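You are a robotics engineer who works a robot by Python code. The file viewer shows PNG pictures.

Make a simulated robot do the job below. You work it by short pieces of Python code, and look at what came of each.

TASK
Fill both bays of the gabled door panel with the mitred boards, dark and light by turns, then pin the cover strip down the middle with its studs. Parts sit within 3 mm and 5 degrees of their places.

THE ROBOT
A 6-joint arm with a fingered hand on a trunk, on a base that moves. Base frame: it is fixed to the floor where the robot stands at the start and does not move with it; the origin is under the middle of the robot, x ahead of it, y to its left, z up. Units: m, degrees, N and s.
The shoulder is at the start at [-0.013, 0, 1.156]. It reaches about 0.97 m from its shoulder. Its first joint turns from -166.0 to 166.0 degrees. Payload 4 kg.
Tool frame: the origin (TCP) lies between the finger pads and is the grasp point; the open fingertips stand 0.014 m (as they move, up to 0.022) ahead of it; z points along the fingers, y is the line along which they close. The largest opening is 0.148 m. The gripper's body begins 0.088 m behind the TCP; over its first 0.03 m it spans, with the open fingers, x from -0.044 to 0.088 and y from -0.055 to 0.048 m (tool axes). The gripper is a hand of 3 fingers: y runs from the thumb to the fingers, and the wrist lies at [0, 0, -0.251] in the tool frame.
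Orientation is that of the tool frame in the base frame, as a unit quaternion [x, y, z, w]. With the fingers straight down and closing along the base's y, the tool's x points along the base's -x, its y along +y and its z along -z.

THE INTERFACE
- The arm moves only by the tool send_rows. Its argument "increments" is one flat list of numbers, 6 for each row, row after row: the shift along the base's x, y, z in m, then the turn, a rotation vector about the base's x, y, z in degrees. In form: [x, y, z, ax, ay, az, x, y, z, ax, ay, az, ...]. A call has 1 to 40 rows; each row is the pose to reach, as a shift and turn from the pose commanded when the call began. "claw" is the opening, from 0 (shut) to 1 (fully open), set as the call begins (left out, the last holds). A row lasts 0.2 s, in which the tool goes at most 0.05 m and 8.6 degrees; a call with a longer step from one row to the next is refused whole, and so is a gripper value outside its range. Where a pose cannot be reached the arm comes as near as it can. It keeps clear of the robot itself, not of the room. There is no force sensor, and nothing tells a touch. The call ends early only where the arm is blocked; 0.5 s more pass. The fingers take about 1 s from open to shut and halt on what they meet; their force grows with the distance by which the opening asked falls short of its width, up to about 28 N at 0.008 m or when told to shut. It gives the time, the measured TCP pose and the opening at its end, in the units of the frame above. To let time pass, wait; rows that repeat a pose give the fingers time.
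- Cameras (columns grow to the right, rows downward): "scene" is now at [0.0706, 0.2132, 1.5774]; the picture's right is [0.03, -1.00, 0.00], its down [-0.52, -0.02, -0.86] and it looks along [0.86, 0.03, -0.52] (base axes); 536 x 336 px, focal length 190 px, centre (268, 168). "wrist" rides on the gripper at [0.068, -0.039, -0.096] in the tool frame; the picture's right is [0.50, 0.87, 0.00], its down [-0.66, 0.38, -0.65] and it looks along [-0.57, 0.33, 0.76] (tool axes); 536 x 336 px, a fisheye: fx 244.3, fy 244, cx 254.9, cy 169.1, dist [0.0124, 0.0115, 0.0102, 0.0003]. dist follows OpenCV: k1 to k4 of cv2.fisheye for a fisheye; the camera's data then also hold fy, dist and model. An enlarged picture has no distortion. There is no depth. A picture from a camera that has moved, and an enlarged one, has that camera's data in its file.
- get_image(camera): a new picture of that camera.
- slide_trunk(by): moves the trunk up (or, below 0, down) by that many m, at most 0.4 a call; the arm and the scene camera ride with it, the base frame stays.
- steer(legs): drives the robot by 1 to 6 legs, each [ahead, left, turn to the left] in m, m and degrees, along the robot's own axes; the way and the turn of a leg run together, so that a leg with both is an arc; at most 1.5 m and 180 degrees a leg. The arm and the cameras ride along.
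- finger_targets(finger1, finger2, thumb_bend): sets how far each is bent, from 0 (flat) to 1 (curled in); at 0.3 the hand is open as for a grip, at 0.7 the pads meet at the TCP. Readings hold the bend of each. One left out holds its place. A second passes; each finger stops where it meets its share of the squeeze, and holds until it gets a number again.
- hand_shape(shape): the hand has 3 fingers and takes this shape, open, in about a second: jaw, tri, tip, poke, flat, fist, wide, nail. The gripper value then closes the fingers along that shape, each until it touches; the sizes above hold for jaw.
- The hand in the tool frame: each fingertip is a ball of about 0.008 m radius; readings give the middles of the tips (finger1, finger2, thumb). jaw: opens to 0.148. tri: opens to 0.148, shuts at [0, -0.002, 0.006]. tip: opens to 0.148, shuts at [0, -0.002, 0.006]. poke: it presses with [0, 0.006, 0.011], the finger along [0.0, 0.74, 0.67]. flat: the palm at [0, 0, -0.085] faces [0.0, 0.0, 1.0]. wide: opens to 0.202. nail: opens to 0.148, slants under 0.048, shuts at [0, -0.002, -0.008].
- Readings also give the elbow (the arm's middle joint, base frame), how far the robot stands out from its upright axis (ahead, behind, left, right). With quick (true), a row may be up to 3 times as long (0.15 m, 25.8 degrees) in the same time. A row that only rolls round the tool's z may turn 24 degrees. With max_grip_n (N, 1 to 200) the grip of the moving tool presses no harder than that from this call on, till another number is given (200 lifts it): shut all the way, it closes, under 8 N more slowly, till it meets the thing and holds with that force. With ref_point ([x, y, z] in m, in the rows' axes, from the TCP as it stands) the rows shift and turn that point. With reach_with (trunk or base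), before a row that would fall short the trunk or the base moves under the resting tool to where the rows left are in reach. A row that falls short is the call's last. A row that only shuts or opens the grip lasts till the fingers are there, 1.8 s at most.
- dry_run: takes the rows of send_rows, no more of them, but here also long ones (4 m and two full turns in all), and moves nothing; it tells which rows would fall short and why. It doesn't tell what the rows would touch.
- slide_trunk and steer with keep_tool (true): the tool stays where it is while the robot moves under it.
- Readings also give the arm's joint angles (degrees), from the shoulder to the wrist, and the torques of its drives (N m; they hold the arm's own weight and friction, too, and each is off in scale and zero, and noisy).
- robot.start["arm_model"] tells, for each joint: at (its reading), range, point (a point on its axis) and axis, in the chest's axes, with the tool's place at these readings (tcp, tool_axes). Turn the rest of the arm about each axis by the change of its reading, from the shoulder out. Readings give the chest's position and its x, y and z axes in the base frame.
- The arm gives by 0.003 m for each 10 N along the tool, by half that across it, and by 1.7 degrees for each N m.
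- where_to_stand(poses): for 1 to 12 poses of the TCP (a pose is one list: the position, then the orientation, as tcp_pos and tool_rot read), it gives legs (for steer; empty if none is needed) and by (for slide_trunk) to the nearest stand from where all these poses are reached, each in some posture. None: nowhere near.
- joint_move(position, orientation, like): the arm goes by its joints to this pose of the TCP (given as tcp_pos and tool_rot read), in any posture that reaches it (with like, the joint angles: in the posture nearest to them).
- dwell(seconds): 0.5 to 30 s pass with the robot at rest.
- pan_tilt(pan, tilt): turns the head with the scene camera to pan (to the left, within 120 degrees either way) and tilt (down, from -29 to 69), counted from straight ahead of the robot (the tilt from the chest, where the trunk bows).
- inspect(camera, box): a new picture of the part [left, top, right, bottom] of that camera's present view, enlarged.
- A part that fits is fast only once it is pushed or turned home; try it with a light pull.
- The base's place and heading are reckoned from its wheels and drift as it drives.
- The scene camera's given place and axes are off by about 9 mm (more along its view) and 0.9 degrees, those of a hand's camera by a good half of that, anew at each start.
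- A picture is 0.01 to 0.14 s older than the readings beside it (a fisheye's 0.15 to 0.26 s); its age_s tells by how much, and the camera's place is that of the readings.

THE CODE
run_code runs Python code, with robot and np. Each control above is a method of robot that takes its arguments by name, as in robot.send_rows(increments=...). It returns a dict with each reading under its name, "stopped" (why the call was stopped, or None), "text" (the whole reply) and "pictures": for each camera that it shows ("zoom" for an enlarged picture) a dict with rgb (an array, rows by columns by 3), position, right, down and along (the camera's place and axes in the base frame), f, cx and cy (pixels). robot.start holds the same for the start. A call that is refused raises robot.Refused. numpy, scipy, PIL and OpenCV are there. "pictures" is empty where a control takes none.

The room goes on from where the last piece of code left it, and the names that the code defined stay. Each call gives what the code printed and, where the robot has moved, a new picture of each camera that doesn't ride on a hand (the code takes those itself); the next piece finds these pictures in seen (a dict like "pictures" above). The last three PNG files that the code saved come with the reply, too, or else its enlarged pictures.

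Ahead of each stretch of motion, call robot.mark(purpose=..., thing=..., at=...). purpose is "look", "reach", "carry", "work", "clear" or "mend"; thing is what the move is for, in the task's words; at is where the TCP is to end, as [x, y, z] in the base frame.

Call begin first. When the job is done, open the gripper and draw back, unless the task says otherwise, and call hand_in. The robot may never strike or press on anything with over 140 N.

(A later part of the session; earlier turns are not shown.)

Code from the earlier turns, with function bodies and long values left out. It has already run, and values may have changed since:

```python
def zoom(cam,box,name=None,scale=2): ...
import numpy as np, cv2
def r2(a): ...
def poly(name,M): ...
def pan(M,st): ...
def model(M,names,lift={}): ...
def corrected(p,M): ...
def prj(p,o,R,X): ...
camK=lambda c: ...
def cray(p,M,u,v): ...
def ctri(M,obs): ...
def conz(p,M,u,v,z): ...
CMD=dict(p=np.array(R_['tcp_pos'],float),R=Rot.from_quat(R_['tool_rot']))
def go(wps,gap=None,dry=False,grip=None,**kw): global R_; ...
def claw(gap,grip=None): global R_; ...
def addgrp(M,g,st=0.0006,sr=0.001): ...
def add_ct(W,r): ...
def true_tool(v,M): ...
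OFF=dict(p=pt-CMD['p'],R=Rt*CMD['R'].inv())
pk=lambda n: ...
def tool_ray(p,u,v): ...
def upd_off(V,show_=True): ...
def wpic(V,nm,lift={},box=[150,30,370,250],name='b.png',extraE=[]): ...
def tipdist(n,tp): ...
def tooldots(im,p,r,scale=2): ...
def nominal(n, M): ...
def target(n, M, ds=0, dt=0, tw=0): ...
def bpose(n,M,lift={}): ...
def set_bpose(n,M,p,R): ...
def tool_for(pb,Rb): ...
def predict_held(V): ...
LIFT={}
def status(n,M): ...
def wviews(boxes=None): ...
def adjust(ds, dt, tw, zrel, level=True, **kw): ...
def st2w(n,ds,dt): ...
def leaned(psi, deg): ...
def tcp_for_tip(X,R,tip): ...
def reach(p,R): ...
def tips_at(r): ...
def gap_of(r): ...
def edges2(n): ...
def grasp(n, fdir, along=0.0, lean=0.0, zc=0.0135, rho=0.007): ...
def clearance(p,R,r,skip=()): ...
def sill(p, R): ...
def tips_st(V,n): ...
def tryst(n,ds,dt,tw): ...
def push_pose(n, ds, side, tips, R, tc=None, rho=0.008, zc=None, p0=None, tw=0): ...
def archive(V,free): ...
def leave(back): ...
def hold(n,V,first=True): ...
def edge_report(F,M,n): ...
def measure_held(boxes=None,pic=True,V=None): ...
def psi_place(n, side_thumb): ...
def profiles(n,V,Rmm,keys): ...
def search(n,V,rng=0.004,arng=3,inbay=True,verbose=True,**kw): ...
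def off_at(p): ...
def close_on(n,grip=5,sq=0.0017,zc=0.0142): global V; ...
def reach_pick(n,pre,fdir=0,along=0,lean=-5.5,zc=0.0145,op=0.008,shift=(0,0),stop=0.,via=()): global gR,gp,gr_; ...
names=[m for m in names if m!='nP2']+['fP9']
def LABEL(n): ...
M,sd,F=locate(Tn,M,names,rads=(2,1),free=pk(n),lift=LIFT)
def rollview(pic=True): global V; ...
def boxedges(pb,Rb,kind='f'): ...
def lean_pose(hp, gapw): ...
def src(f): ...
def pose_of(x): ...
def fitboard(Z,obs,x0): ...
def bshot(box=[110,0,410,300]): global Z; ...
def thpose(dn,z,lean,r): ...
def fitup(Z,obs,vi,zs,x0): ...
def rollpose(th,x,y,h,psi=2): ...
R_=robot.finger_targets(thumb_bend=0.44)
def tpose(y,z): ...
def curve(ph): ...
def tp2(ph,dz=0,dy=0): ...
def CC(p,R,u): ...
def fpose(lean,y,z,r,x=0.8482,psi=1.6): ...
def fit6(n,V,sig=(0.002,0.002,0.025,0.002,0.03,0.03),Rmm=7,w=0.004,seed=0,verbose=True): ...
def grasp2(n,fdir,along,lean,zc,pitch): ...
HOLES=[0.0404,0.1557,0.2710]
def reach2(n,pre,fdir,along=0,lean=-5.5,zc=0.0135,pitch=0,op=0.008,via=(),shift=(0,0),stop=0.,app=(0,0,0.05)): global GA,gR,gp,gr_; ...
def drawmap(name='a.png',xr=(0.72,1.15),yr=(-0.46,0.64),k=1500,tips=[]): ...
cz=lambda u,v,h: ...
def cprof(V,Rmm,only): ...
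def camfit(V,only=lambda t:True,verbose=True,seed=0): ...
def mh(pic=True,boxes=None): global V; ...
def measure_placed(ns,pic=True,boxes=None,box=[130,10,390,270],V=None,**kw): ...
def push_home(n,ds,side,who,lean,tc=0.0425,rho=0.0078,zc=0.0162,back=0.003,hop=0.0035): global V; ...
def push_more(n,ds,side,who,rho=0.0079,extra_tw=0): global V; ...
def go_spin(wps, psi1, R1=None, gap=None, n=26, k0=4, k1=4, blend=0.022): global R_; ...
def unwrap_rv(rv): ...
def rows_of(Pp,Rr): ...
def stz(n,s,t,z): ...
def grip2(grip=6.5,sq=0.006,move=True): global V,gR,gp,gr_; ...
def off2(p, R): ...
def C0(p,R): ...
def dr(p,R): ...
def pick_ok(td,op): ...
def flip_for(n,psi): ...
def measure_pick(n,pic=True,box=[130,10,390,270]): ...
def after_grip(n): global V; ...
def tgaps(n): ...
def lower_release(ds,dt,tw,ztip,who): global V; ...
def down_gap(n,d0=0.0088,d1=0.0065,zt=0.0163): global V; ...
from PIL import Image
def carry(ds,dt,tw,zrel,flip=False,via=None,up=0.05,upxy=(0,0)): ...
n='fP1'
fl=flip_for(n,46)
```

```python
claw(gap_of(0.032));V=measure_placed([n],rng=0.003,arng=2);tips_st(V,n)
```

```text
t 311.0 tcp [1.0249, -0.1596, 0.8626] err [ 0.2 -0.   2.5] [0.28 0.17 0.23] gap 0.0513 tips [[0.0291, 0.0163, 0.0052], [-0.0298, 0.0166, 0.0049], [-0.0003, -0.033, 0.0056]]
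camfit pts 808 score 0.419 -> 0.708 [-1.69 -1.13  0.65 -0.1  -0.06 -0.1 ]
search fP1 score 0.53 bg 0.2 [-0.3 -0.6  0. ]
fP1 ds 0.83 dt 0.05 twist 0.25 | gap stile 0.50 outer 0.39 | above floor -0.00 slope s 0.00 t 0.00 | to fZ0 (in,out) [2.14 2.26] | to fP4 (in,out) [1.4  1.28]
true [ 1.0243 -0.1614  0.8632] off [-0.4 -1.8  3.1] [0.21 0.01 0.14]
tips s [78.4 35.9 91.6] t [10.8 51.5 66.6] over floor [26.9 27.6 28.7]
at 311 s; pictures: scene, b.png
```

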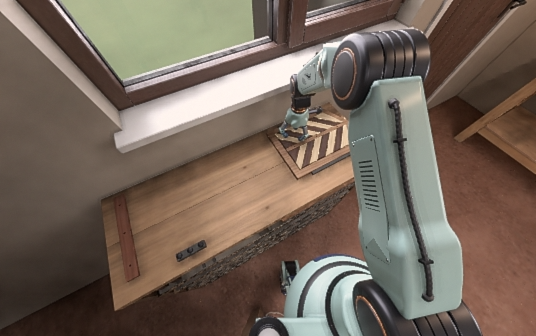

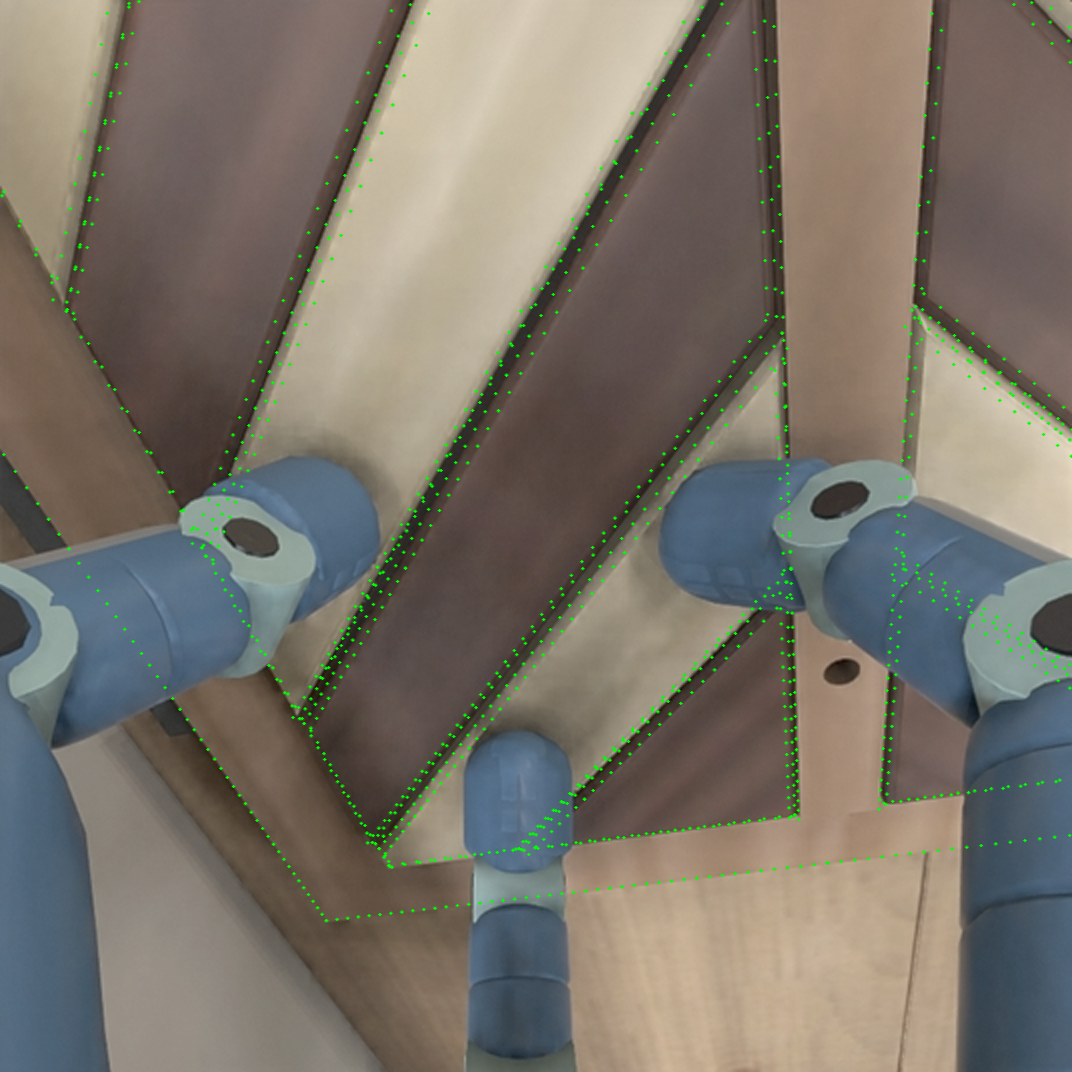

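```python
archive(V,pk(n))
p1=np.array([1.0,-0.15,0.935])
robot.mark(purpose="clear",thing=LABEL(n),at=list(map(float,p1)))
go([(CMD['p']+[0,0,0.03],CMD['R']),C0(p1,leaned(38,-2))],vmax=0.035,amax=0.014,blend=0.015)
V=wviews([[120,0,260,130],[240,0,380,130],[360,20,500,170],[130,100,270,240],[250,100,390,240],[40,30,170,170]]);add_ct(V[0],R_);camfit(V)
wpic(V,names,LIFT,box=[90,0,440,230])
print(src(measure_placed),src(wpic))
```

```text
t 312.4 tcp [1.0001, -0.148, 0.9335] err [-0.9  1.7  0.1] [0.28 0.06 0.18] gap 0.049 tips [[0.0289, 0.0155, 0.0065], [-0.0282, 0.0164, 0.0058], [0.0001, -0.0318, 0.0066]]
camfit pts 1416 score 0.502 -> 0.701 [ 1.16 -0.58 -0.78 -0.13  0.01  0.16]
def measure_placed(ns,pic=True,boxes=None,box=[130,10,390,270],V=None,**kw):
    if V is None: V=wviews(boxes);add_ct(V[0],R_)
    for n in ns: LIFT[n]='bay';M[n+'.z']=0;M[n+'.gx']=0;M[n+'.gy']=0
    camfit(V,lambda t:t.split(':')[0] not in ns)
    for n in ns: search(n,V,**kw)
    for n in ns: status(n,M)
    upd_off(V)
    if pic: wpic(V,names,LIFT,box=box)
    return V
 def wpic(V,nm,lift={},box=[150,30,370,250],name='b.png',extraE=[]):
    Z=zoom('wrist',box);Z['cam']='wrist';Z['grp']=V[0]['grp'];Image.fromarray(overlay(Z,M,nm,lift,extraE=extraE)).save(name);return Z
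at 312 s; pictures: scene, b.png
```

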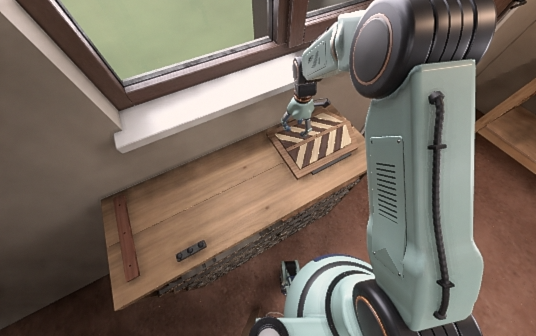

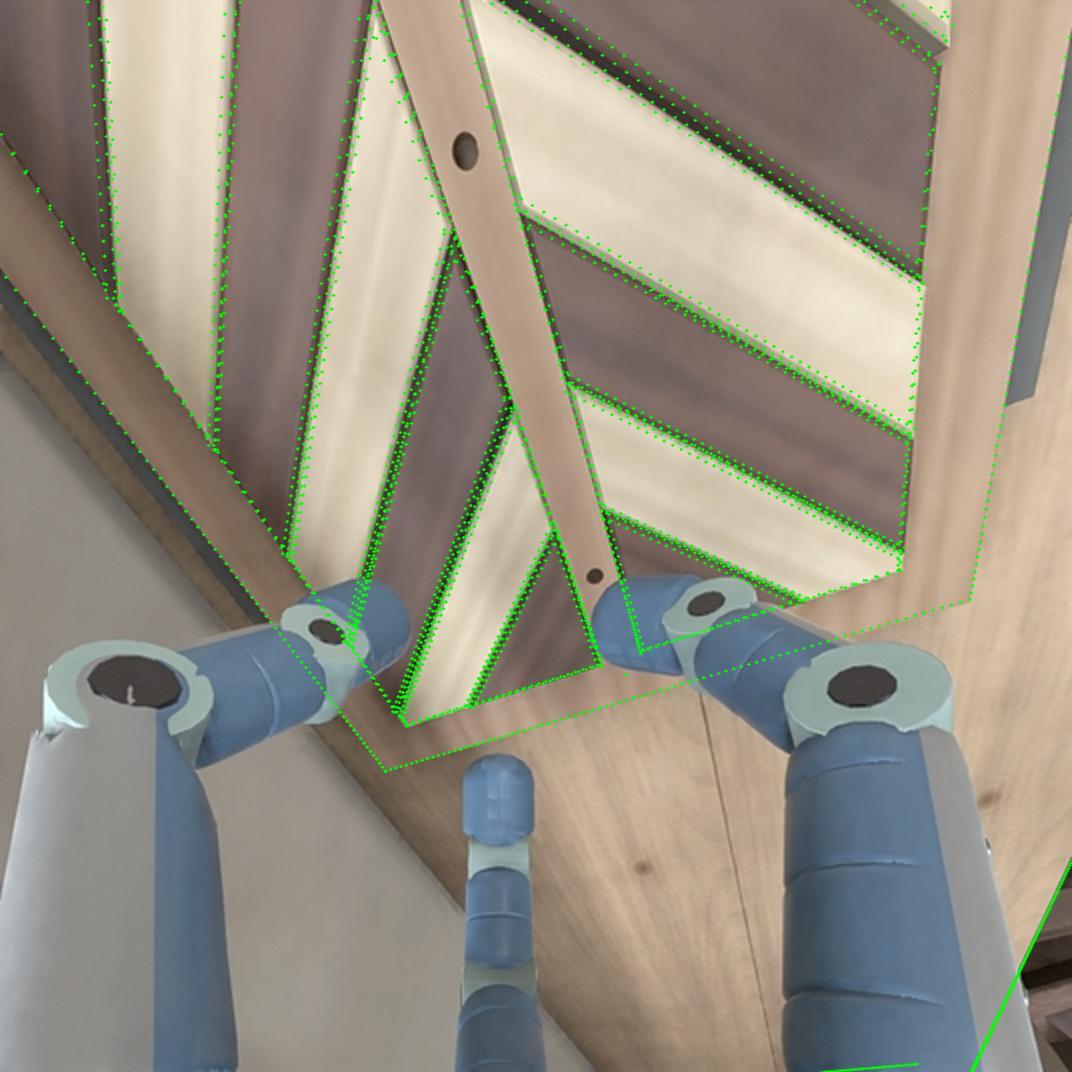

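```python
for m in ['fT0','fZ0','fP1','fP4','fP3','fP2','nZ0','nP3','nP4','nP1']:
    sv={k_:M[k_] for k_ in pk(m)}
    try:
        search(m,V,rng=0.0015,arng=0.9);status(m,M)
    except Exception as e: print(m,e)
    M.update(sv)
print(HOLES);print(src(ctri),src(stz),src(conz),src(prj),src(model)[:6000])
Z=wpic(V,[],{},box=[90,0,440,230],name='a.png')
```

```text
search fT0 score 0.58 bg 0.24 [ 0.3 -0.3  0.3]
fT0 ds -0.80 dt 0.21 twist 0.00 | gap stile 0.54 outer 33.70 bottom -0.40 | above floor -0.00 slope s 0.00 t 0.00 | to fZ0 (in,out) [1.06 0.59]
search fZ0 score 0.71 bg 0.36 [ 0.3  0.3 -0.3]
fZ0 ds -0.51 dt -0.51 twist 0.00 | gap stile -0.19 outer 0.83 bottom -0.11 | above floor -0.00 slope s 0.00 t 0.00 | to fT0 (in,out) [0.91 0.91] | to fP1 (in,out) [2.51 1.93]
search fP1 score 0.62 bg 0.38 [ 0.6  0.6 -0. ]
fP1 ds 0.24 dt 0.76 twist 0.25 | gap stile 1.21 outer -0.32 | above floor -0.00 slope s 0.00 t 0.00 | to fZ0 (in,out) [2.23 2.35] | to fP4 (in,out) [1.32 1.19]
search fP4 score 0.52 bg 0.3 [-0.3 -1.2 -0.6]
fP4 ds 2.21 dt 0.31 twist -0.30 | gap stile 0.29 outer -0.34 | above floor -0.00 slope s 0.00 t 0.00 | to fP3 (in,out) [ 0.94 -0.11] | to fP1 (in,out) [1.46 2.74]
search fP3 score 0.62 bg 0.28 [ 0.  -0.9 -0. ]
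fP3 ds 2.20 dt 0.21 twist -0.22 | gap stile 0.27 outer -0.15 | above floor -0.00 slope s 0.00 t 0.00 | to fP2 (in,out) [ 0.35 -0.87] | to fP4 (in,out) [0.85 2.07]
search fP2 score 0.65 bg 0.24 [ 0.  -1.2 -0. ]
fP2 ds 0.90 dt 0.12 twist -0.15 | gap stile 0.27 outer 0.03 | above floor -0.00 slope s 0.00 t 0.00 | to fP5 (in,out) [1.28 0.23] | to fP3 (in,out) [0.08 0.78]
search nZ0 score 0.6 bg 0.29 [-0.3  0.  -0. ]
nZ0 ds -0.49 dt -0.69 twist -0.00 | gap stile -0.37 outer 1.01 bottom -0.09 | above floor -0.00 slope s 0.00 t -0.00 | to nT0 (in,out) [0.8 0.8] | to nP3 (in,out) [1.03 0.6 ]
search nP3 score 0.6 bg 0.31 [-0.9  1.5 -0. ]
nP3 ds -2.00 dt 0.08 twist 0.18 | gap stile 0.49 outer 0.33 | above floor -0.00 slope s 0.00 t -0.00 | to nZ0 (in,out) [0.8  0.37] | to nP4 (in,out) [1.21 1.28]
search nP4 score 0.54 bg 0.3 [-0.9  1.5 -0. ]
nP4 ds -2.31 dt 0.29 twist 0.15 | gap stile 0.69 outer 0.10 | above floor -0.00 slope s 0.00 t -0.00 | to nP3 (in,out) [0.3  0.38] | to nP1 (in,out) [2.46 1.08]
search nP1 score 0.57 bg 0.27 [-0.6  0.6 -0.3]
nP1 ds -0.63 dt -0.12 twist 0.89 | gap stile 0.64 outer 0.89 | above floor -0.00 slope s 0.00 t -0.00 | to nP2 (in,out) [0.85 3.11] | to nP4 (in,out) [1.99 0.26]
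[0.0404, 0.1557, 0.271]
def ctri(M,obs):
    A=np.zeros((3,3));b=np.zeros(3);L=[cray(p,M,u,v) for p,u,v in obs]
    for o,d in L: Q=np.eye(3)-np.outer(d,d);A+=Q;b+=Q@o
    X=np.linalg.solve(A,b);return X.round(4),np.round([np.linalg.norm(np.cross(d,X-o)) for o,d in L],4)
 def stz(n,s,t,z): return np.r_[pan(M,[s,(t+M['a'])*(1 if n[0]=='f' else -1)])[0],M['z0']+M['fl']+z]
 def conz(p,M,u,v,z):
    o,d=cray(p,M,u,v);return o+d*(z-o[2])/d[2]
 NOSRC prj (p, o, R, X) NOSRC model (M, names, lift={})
at 312 s; pictures: a.png
```

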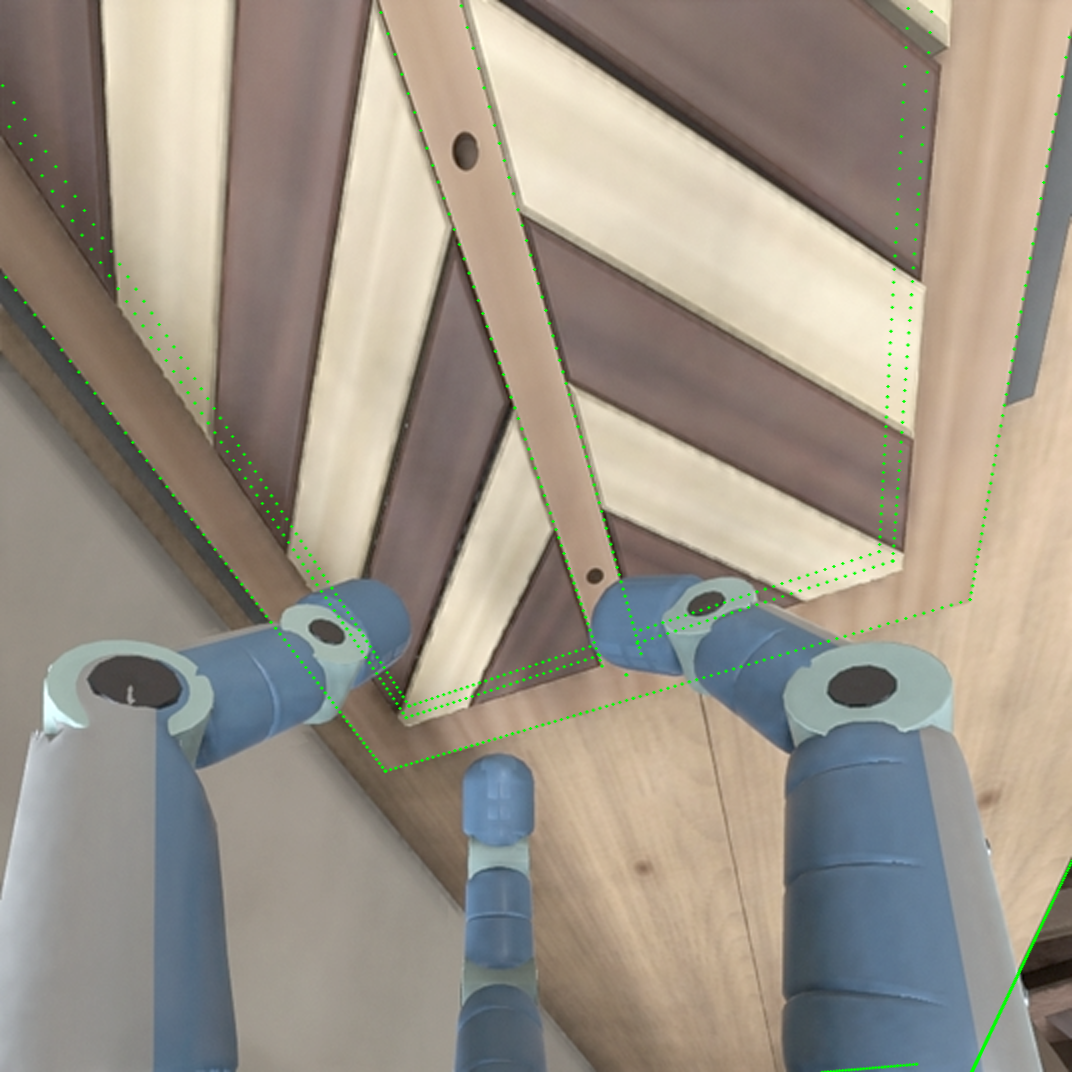

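```python
def wtiles(boxes):
    L=[]
    for b in boxes:
        z=zoom('wrist',b);z.update(cam='wrist',grp=V[0]['grp']);L.append(z)
    return L
def ortho(L,X):
    # X: (h,w,3) world points -> rgb from the tile where each point is most central
    h,w=X.shape[:2];out=np.zeros((h,w,3),np.float32);best=np.full((h,w),1e9)
    for z in L:
        o,R=corrected(z,M);uv=prj(z,o,R,X.reshape(-1,3));uv=np.array(uv)[:,:2].reshape(h,w,2).astype(np.float32);H,W_=z['rgb'].shape[:2]
        d=np.maximum(abs(uv[...,0]-W_/2)/(W_/2),abs(uv[...,1]-H/2)/(H/2));d[((X-o)@np.array(z['along']))<0.01]=9;ok=(d<0.99)&(d<best)
        im=cv2.remap(z['rgb'].astype(np.float32),uv[...,0]-PXO,uv[...,1]-PXO,cv2.INTER_CUBIC);out[ok]=im[ok];best[ok]=d[ok]
    return out.clip(0,255).astype(np.uint8),best<1
PXO=0.0
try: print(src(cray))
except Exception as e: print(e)
TL=wtiles([[x,y,x+90,y+90] for x in(100,165,230,295,360) for y in(0,70)])
def bayplot(L,side,name,tr=(0.005,0.09),cr=(0.03,0.26),k=6000):
    c=np.arange(cr[0],cr[1],1/k);t=np.arange(tr[0],tr[1],1/k*2**.5);Cc,T=np.meshgrid(c,t);S=Cc-T;sg=1 if side=='f' else -1
    XY=pan(M,np.c_[S.ravel(),(T.ravel()+M['a'])*sg]);X=np.c_[XY,np.full(len(XY),M['z0']+M['fl']+0.017)].reshape(len(t),len(c),3)
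    im,ok=ortho(L,X);im=np.ascontiguousarray(im)
    for m in names:
        if m[0]!=side:continue
        N=dict(M);cc,a=target(m,N);N.update({m+'.x':cc[0],m+'.y':cc[1],m+'.a':a});U=(poly(m,N)-[M['px'],M['py']])@r2(M['pa']);cu=U[:,0]+U[:,1]*sg-M['a']
        es=([cu.min()+0.00198] if m[1]!='T' else [])+([cu.max()-0.00198] if m[1]!='Q' else [])
        for e in es:
            x=int(round((e-cr[0])*k))
            if 0<=x<im.shape[1]:
                for y0 in range(0,im.shape[0],60): im[y0:y0+10,x]=(0,255,0)
    Image.fromarray(im).save(name);return im,c,t
fi=bayplot(TL,'f','a.png');ni=bayplot(TL,'n','b.png')
```

```text
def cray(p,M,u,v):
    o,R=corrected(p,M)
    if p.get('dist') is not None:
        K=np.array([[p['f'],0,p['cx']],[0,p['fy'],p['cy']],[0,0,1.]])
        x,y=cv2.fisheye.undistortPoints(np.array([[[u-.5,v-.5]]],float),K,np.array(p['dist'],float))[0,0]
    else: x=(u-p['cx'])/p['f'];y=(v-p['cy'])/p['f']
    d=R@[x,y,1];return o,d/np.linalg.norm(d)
at 312 s; pictures: a.png, b.png
```

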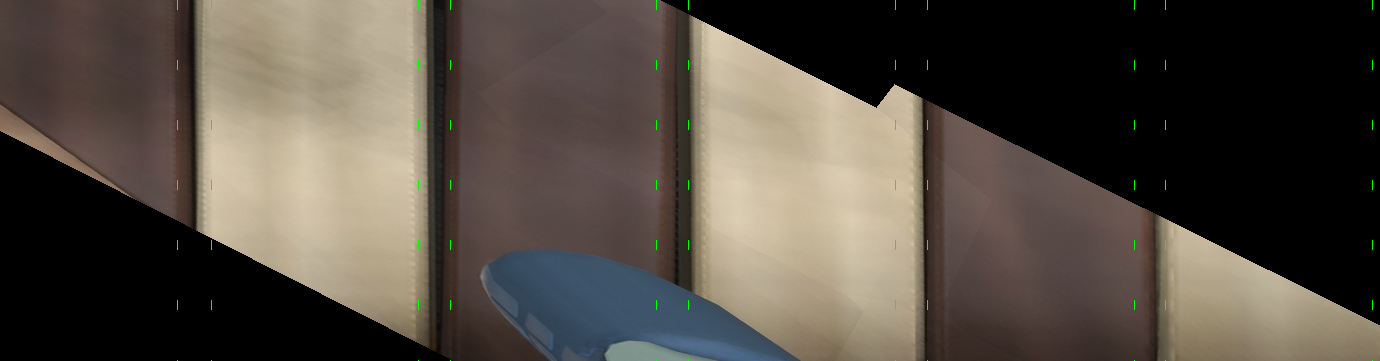

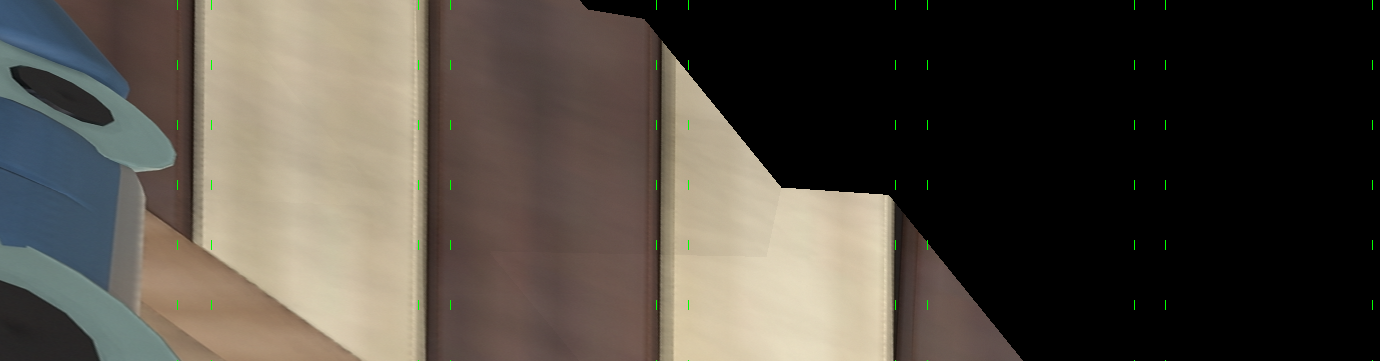

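```python
g=V[0]['grp'];sv0={k_:M[k_] for k_ in camK(g)}
camfit(V,lambda t:t.startswith('pan'))
PXO=0.5
def panplot(L,name,sr=(-0.01,0.22),tr=(-0.11,0.11),k=5000,z=0.017,outl=True,extra=[]):
    s=np.arange(sr[0],sr[1],1/k);t=np.arange(tr[1],tr[0],-1/k);S,T=np.meshgrid(s,t)
    XY=pan(M,np.c_[S.ravel(),T.ravel()]);X=np.c_[XY,np.full(len(XY),M['z0']+M['fl']+z)].reshape(len(t),len(s),3)
    im,ok=ortho(L,X);im=np.ascontiguousarray(im);f=lambda U:np.c_[(U[:,0]-sr[0])*k,(tr[1]-U[:,1])*k]
    if outl:
      for m in names:
        N=dict(M);cc,a=target(m,N);N.update({m+'.x':cc[0],m+'.y':cc[1],m+'.a':a});U=(poly(m,N)-[M['px'],M['py']])@r2(M['pa'])
        e=np.roll(U,-1,0)-U;Nn=np.c_[e[:,1],-e[:,0]]/np.linalg.norm(e,axis=1)[:,None];h=(Nn*U).sum(1)-0.0014
        U2=np.array([np.linalg.solve(Nn[[i-1,i]],h[[i-1,i]]) for i in range(len(U))])
        for A,B in zip(U2,np.roll(U2,-1,0)):
            for q in f(A+(B-A)*np.linspace(0,1,int(np.linalg.norm(B-A)/0.004)+2)[:,None]).round().astype(int):
                if 0<=q[0]<im.shape[1] and 0<=q[1]<im.shape[0]: im[q[1],q[0]]=(0,255,0)
    for q in extra: cv2.drawMarker(im,tuple(int(round(x)) for x in f(np.array([q]))[0]),(255,0,0),cv2.MARKER_CROSS,9,1)
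    Image.fromarray(im).save(name);return im
_=panplot(TL,'a.png',sr=(-0.01,0.2),tr=(-0.03,0.11),k=7000,extra=[(h,0) for h in HOLES])
fi=bayplot(TL,'f','b.png');ni=bayplot(TL,'n','c.png')
```

```text
camfit pts 279 score 0.774 -> 0.826 [ 1.04 -1.28 -0.71 -0.1  -0.03  0.28]
at 312 s; pictures: a.png, b.png, c.png
```

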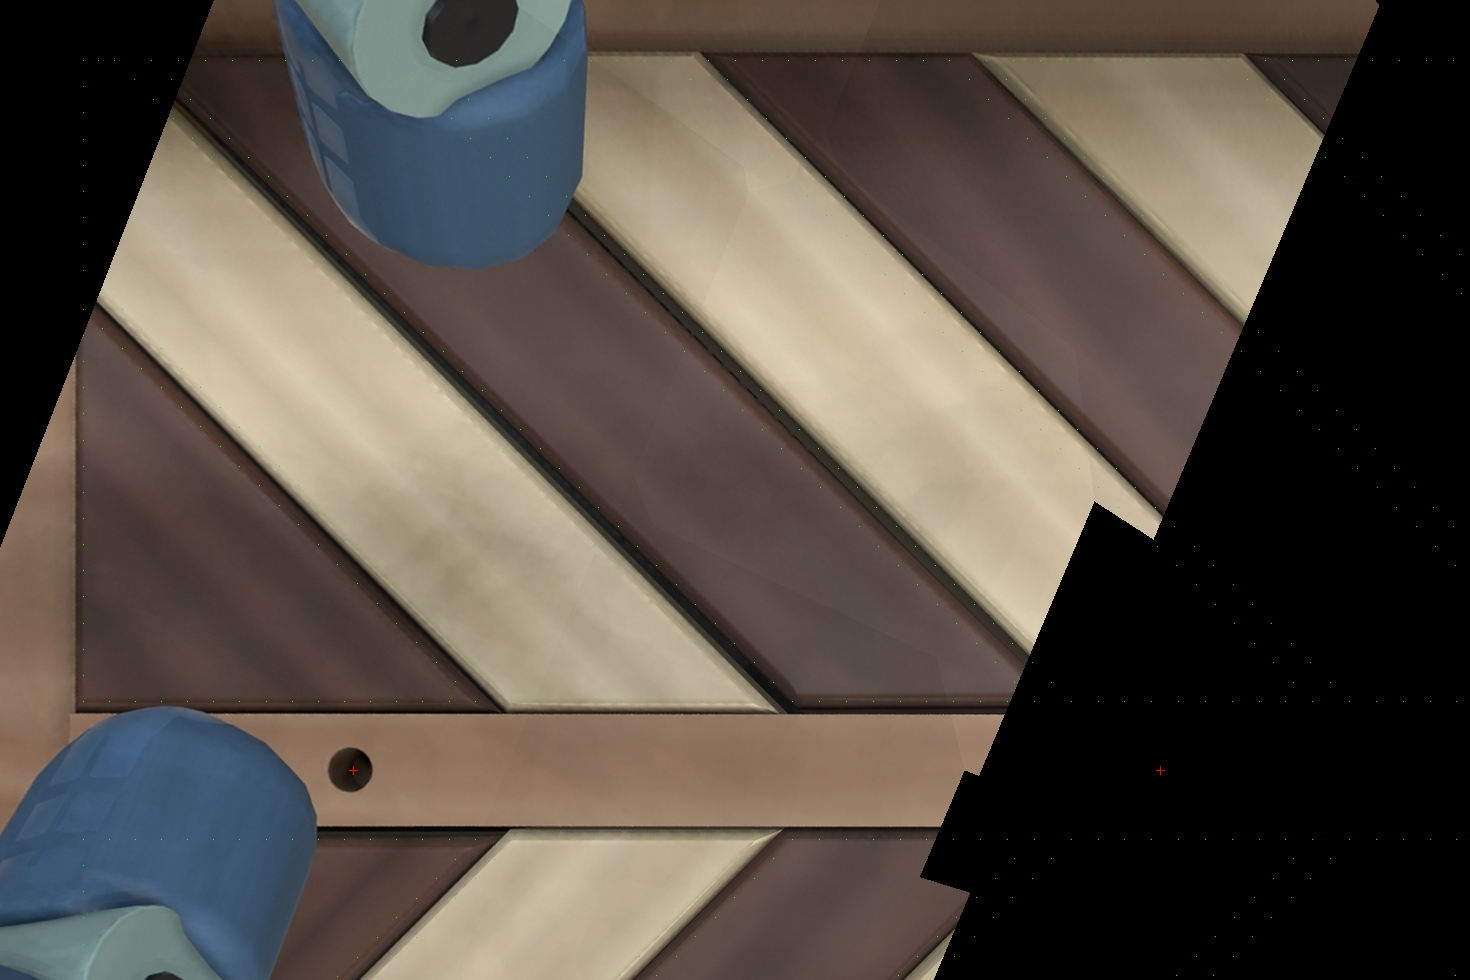

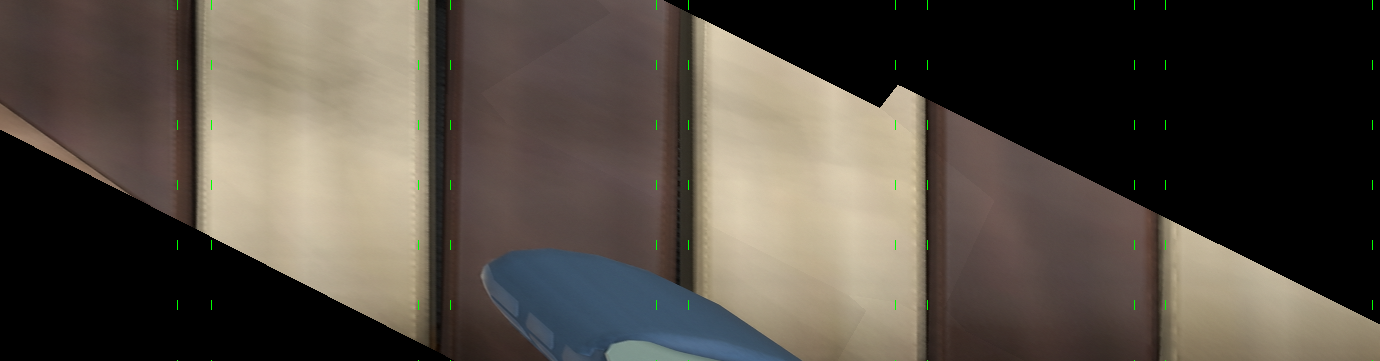

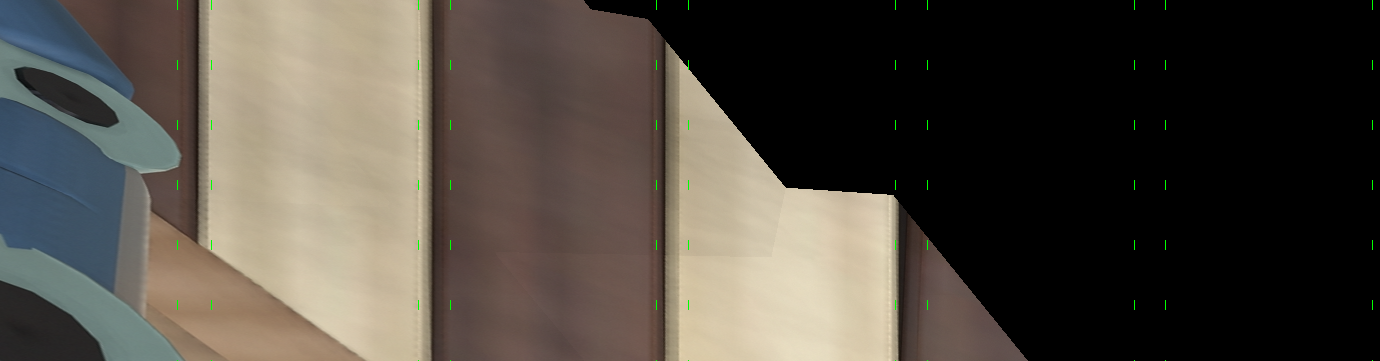

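```python
import linecache,re
ks=[k_ for k_ in linecache.cache if str(k_).startswith('code')]
def setc(m,ds,dt,tw=0):
    c,a=target(m,M,ds,dt,tw)
    if m[1]=='P' and abs((M[m+'.a']-a+np.pi)%(2*np.pi)-np.pi)>2:a+=np.pi
    M[m+'.x'],M[m+'.y']=c;M[m+'.a']=a
setc('fP1',0.0010,0.0005,0.1);setc('fP4',0.0027,0.0004,0);setc('fP3',0.0022,0.0004,0);setc('fP2',0.0016,0.0004,0);setc('fZ0',0.0,-0.0003)
setc('nP4',-0.0010,-0.0004,0.1);setc('nP3',-0.0006,-0.0003,0.1)
rT=0.07;Rp=leaned(46,3);tipT=tips_at(rT)[2]
Xc=stz('f',0.2250-0.047,0.047,0.017)
p_=Xc+[0,0,0.0125]-Rp.apply(tipT);print(p_,sill(p_,Rp),((p_+Rp.apply(tips_at(rT)))[:,2]-M['z0']-M['fl']).round(4))
robot.mark(purpose="mend",thing="far bay's boards, slid 2 mm back to their places",at=list(map(float,p_)))
go([C0(p_+[0,0,0.02],Rp),C0(p_,Rp)],gap=gap_of(rT),vmax=0.03,amax=0.012,blend=0.012)
BX=[[120,0,260,130],[240,0,380,130],[360,20,500,170],[130,110,270,250],[250,110,390,250],[40,0,170,140]]
V=wviews(BX);add_ct(V[0],R_);camfit(V,lambda t:t.startswith('pan'));pt,Rt=upd_off(V);tips_st(V,'fP3')
wpic(V,names,LIFT,box=[60,0,400,230])
```

```text
[ 0.9805859  -0.22228435  0.86915274] [0.098, 0.097] [0.035  0.035  0.0295]
t 314.1 tcp [0.9809, -0.2208, 0.867] err [-0.9  0.9 -0.6] [ 0.21  0.06 -0.06] gap 0.1231 tips [[0.0613, 0.0353, 0.0063], [-0.0597, 0.0348, 0.0057], [0.0001, -0.07, 0.0059]]
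camfit pts 325 score 0.657 -> 1.019 [-1.37  0.69 -0.61 -0.   -0.16 -0.02]
true [ 0.9811 -0.2212  0.8659] off [-0.7  0.5 -1.6] [ 0.12 -0.27 -0.  ]
tips s [145.9  60.7 177. ] t [-70.2  15.8  47.5] over floor [30.9 32.  26.3]
at 314 s; pictures: scene, b.png
```

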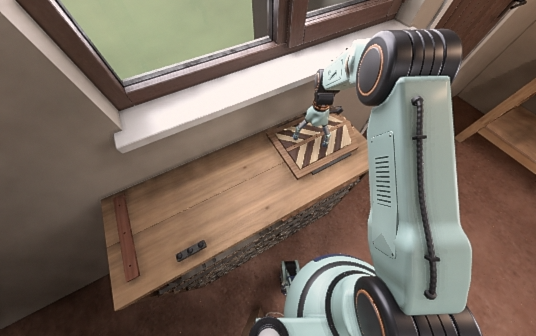

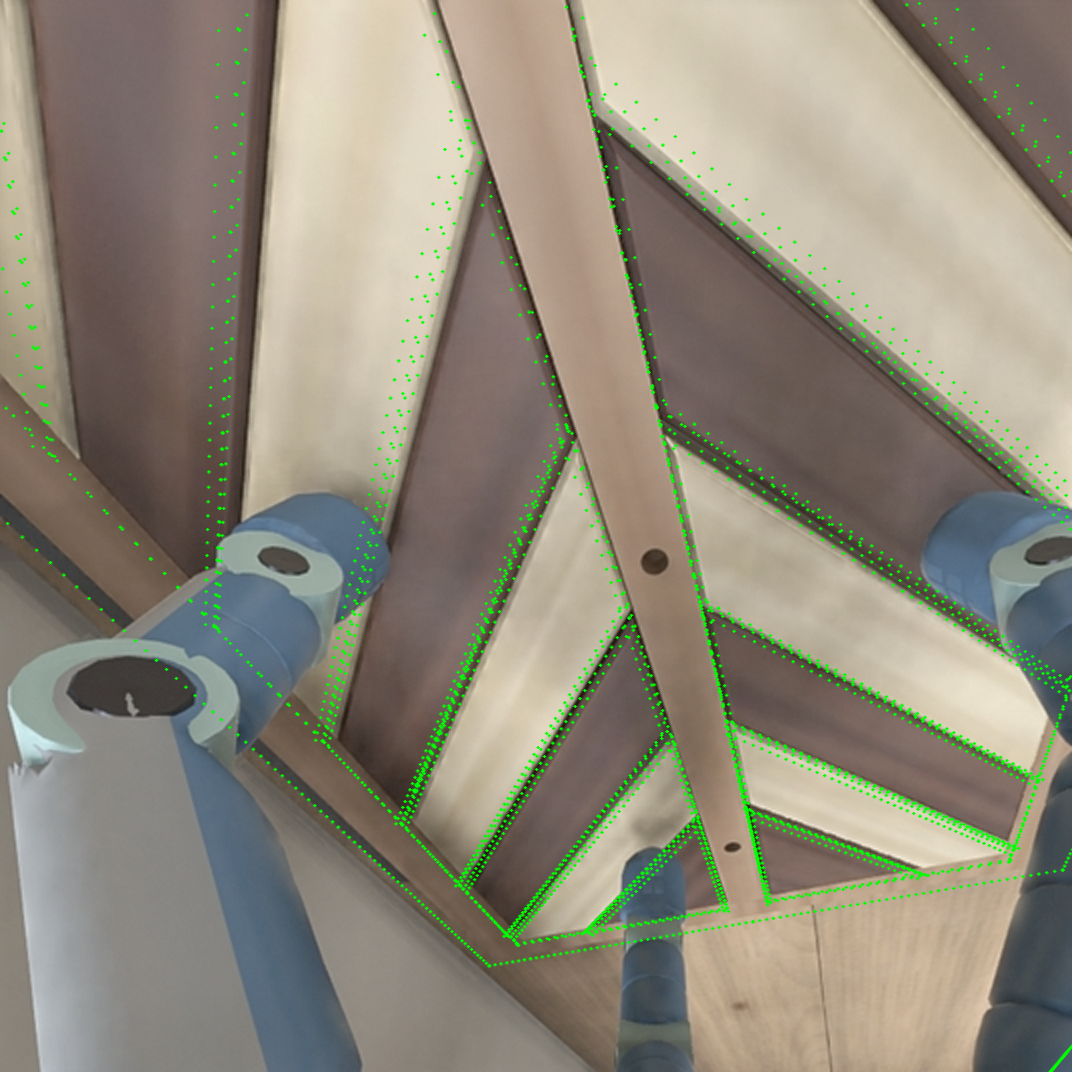

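```python
g=V[0]['grp']
for k_ in camK(g):M[k_]=0.
M[g+'.t2']=0.0015
camfit(V);camfit(V,seed=1);pt,Rt=upd_off(V);tips_st(V,'fP3')
wpic(V,names,LIFT,box=[60,0,400,230],name='a.png')
TL=wtiles([[120,0,400,60],[60,0,220,160],[180,0,340,160],[300,0,460,160],[180,100,340,260]])
fi=bayplot(TL,'f','b.png',cr=(0.1,0.36));ni=bayplot(TL,'n','c.png',cr=(0.1,0.36))
```

```text
camfit pts 1520 score 0.508 -> 0.884 [-0.7  -1.83  4.38 -0.05  0.11 -0.07]
camfit pts 1526 score 0.879 -> 0.878 [-0.7  -1.86  4.37 -0.04  0.11 -0.07]
true [ 0.9814 -0.2238  0.8708] off [-0.4 -2.1  3.2] [ 0.08 -0.   -0.06]
tips s [148.4  63.4 179.7] t [-69.9  16.1  47.7] over floor [36.1 36.8 31. ]
at 314 s; pictures: a.png, b.png, c.png
```

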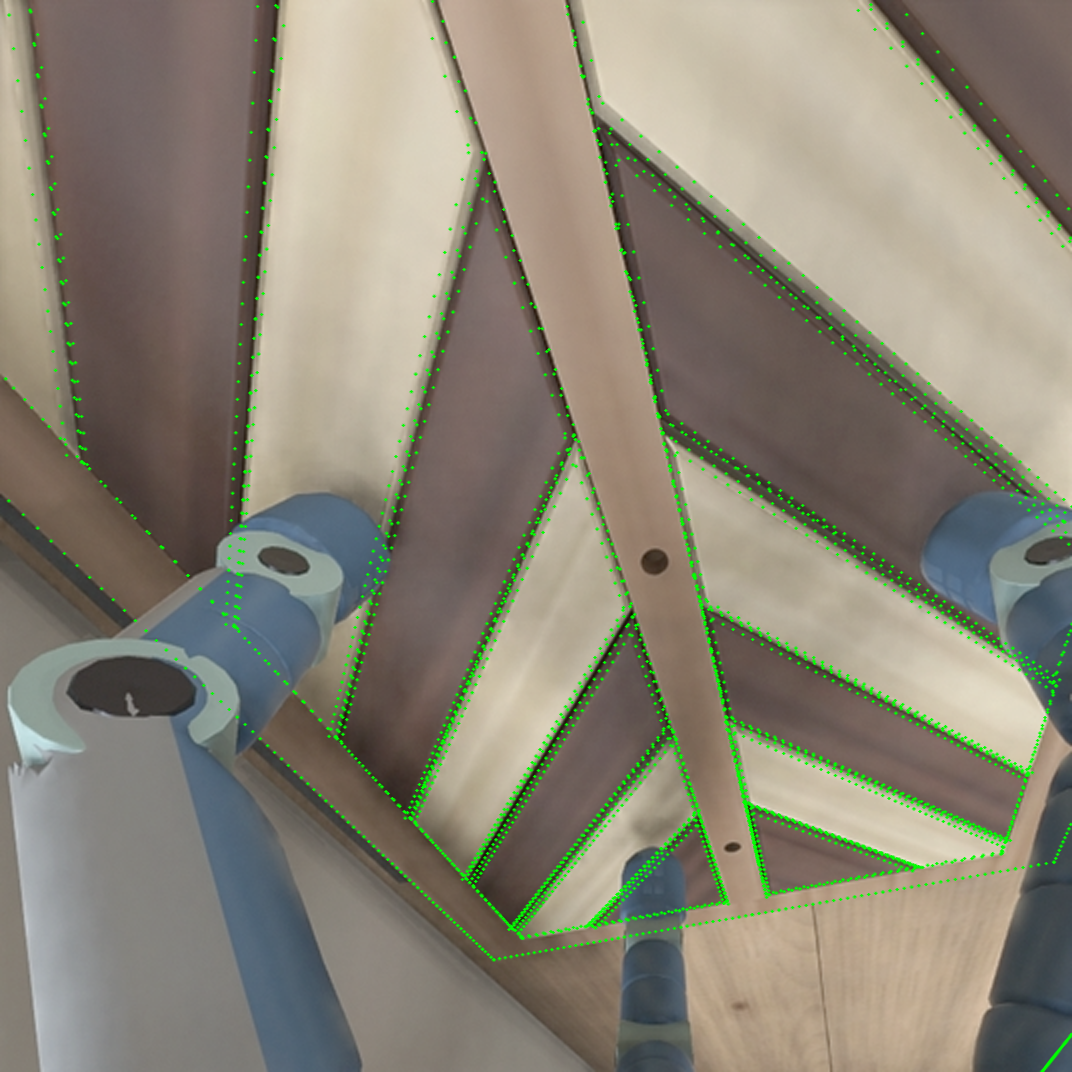

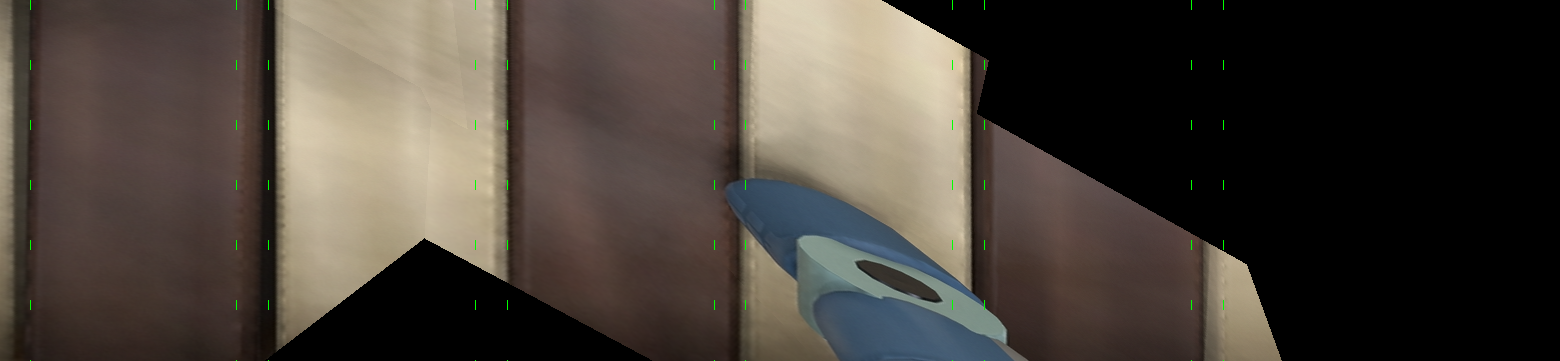

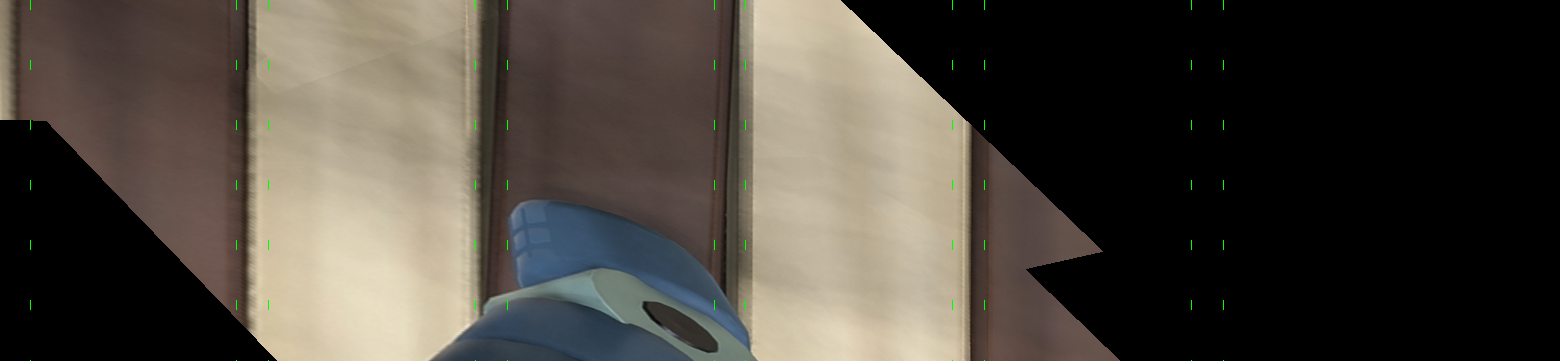

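```python
def meas(zg=None):
    global V
    V=wviews(BX);add_ct(V[0],R_);g=V[0]['grp'];addgrp(M,g,0.0015,0.0015)
    pt,Rt=true_tool(V[0],M);d=CMD['p']+OFF['p']-pt
    for i in range(3):M[g+'.t%d'%i]+=d[i]
    camfit(V);pt,Rt=upd_off(V);tips_st(V,'fP3');return pt,Rt
print(R_['joint torques'])
pt,Rt=true_tool(V[0],M);th=pt+Rt.apply(R_['fingertips'][2]);d=stz('f',0.2235-0.047,0.047,0.017+0.0078)-th;print(d)
go([(CMD['p']+d*[1,1,0.3],CMD['R']),(CMD['p']+d,CMD['R'])],vmax=0.004,amax=0.003,blend=0.001);print(R_['joint torques'])
pt,Rt=meas();Z=wpic(V,names,LIFT,box=[110,50,250,170])
```

```text
[-0.43, -22.35, -1.39, -5.47, -0.24, 0.03, 0.18]
[-0.00072129  0.00315463 -0.00615681]
t 315.2 tcp [0.9814, -0.2185, 0.8645] err [0.3 0.  3.1] [-0.29 -0.52 -0.31] gap 0.1231 tips [[0.0613, 0.0353, 0.0063], [-0.0597, 0.0348, 0.0057], [0.0001, -0.07, 0.0059]]
[-1.69, -19.02, -1.17, -4.48, 0.03, 0.19, 0.04]
camfit pts 1514 score 0.72 -> 0.89 [-0.44 -2.22  0.9   0.03  0.18 -0.11]
true [ 0.9803 -0.2204  0.865 ] off [-0.8 -1.8  3.6] [-0.31 -0.38 -0.27]
tips s [144.8  60.  176.5] t [-71.   15.3  46.5] over floor [30.  30.7 25.8]
at 315 s; pictures: scene, b.png
```

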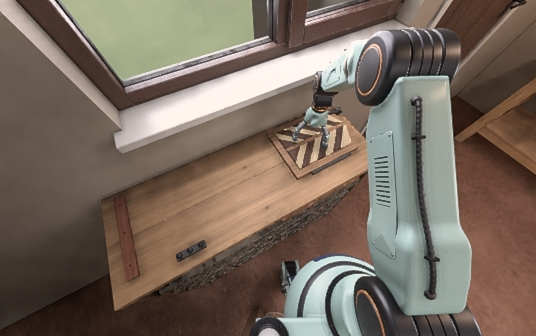

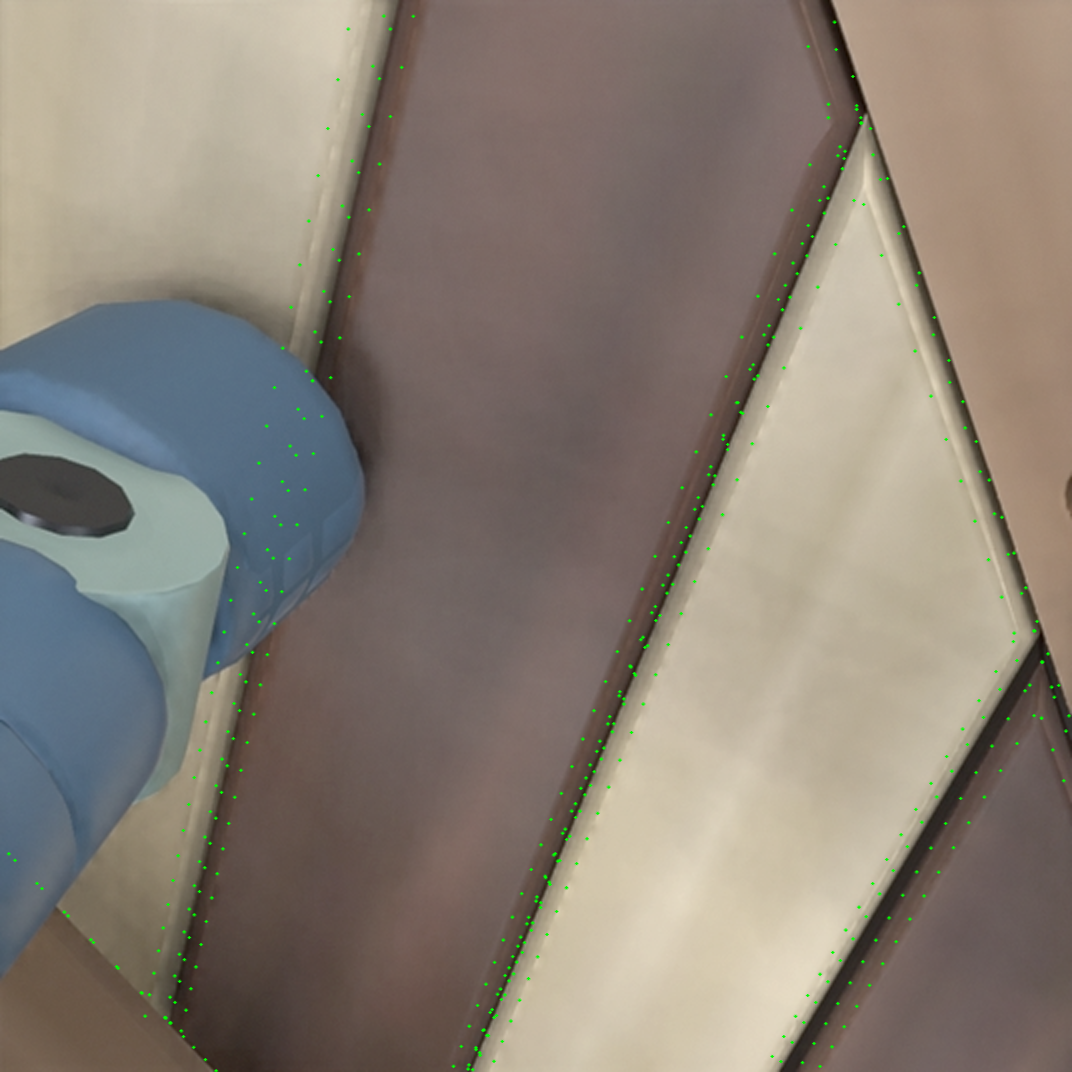

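```python
go([(CMD['p']+st2w('f',-0.0034,-0.0008),CMD['R'])],vmax=0.002,amax=0.002);print(R_['joint torques'])
pt,Rt=meas()
TL=wtiles([[120,0,400,60],[60,0,220,160],[180,0,340,160],[180,100,340,260]])
fi=bayplot(TL,'f','b.png',cr=(0.1,0.36));Z=wpic(V,names,LIFT,box=[110,50,250,170],name='a.png')
```

```text
t 316.2 tcp [0.9804, -0.2162, 0.8662] err [ 0.2 -1.   4.8] [-0.29 -0.52 -0.21] gap 0.1245 tips [[0.0613, 0.0353, 0.0063], [-0.0597, 0.0348, 0.0057], [0.0001, -0.0715, 0.0063]]
[-0.88, -18.93, -1.37, -4.62, 0.13, 0.58, 0.05]
camfit pts 1535 score 0.478 -> 0.875 [-0.31 -1.6   0.44 -0.08  0.1  -0.1 ]
true [ 0.9802 -0.2174  0.865 ] off [-0.1 -2.2  3.6] [-0.37 -0.45 -0.3 ]
tips s [141.7  57.  174.5] t [-71.1  15.3  47.4] over floor [29.9 30.6 25.5]
at 316 s; pictures: scene, b.png, a.png
```

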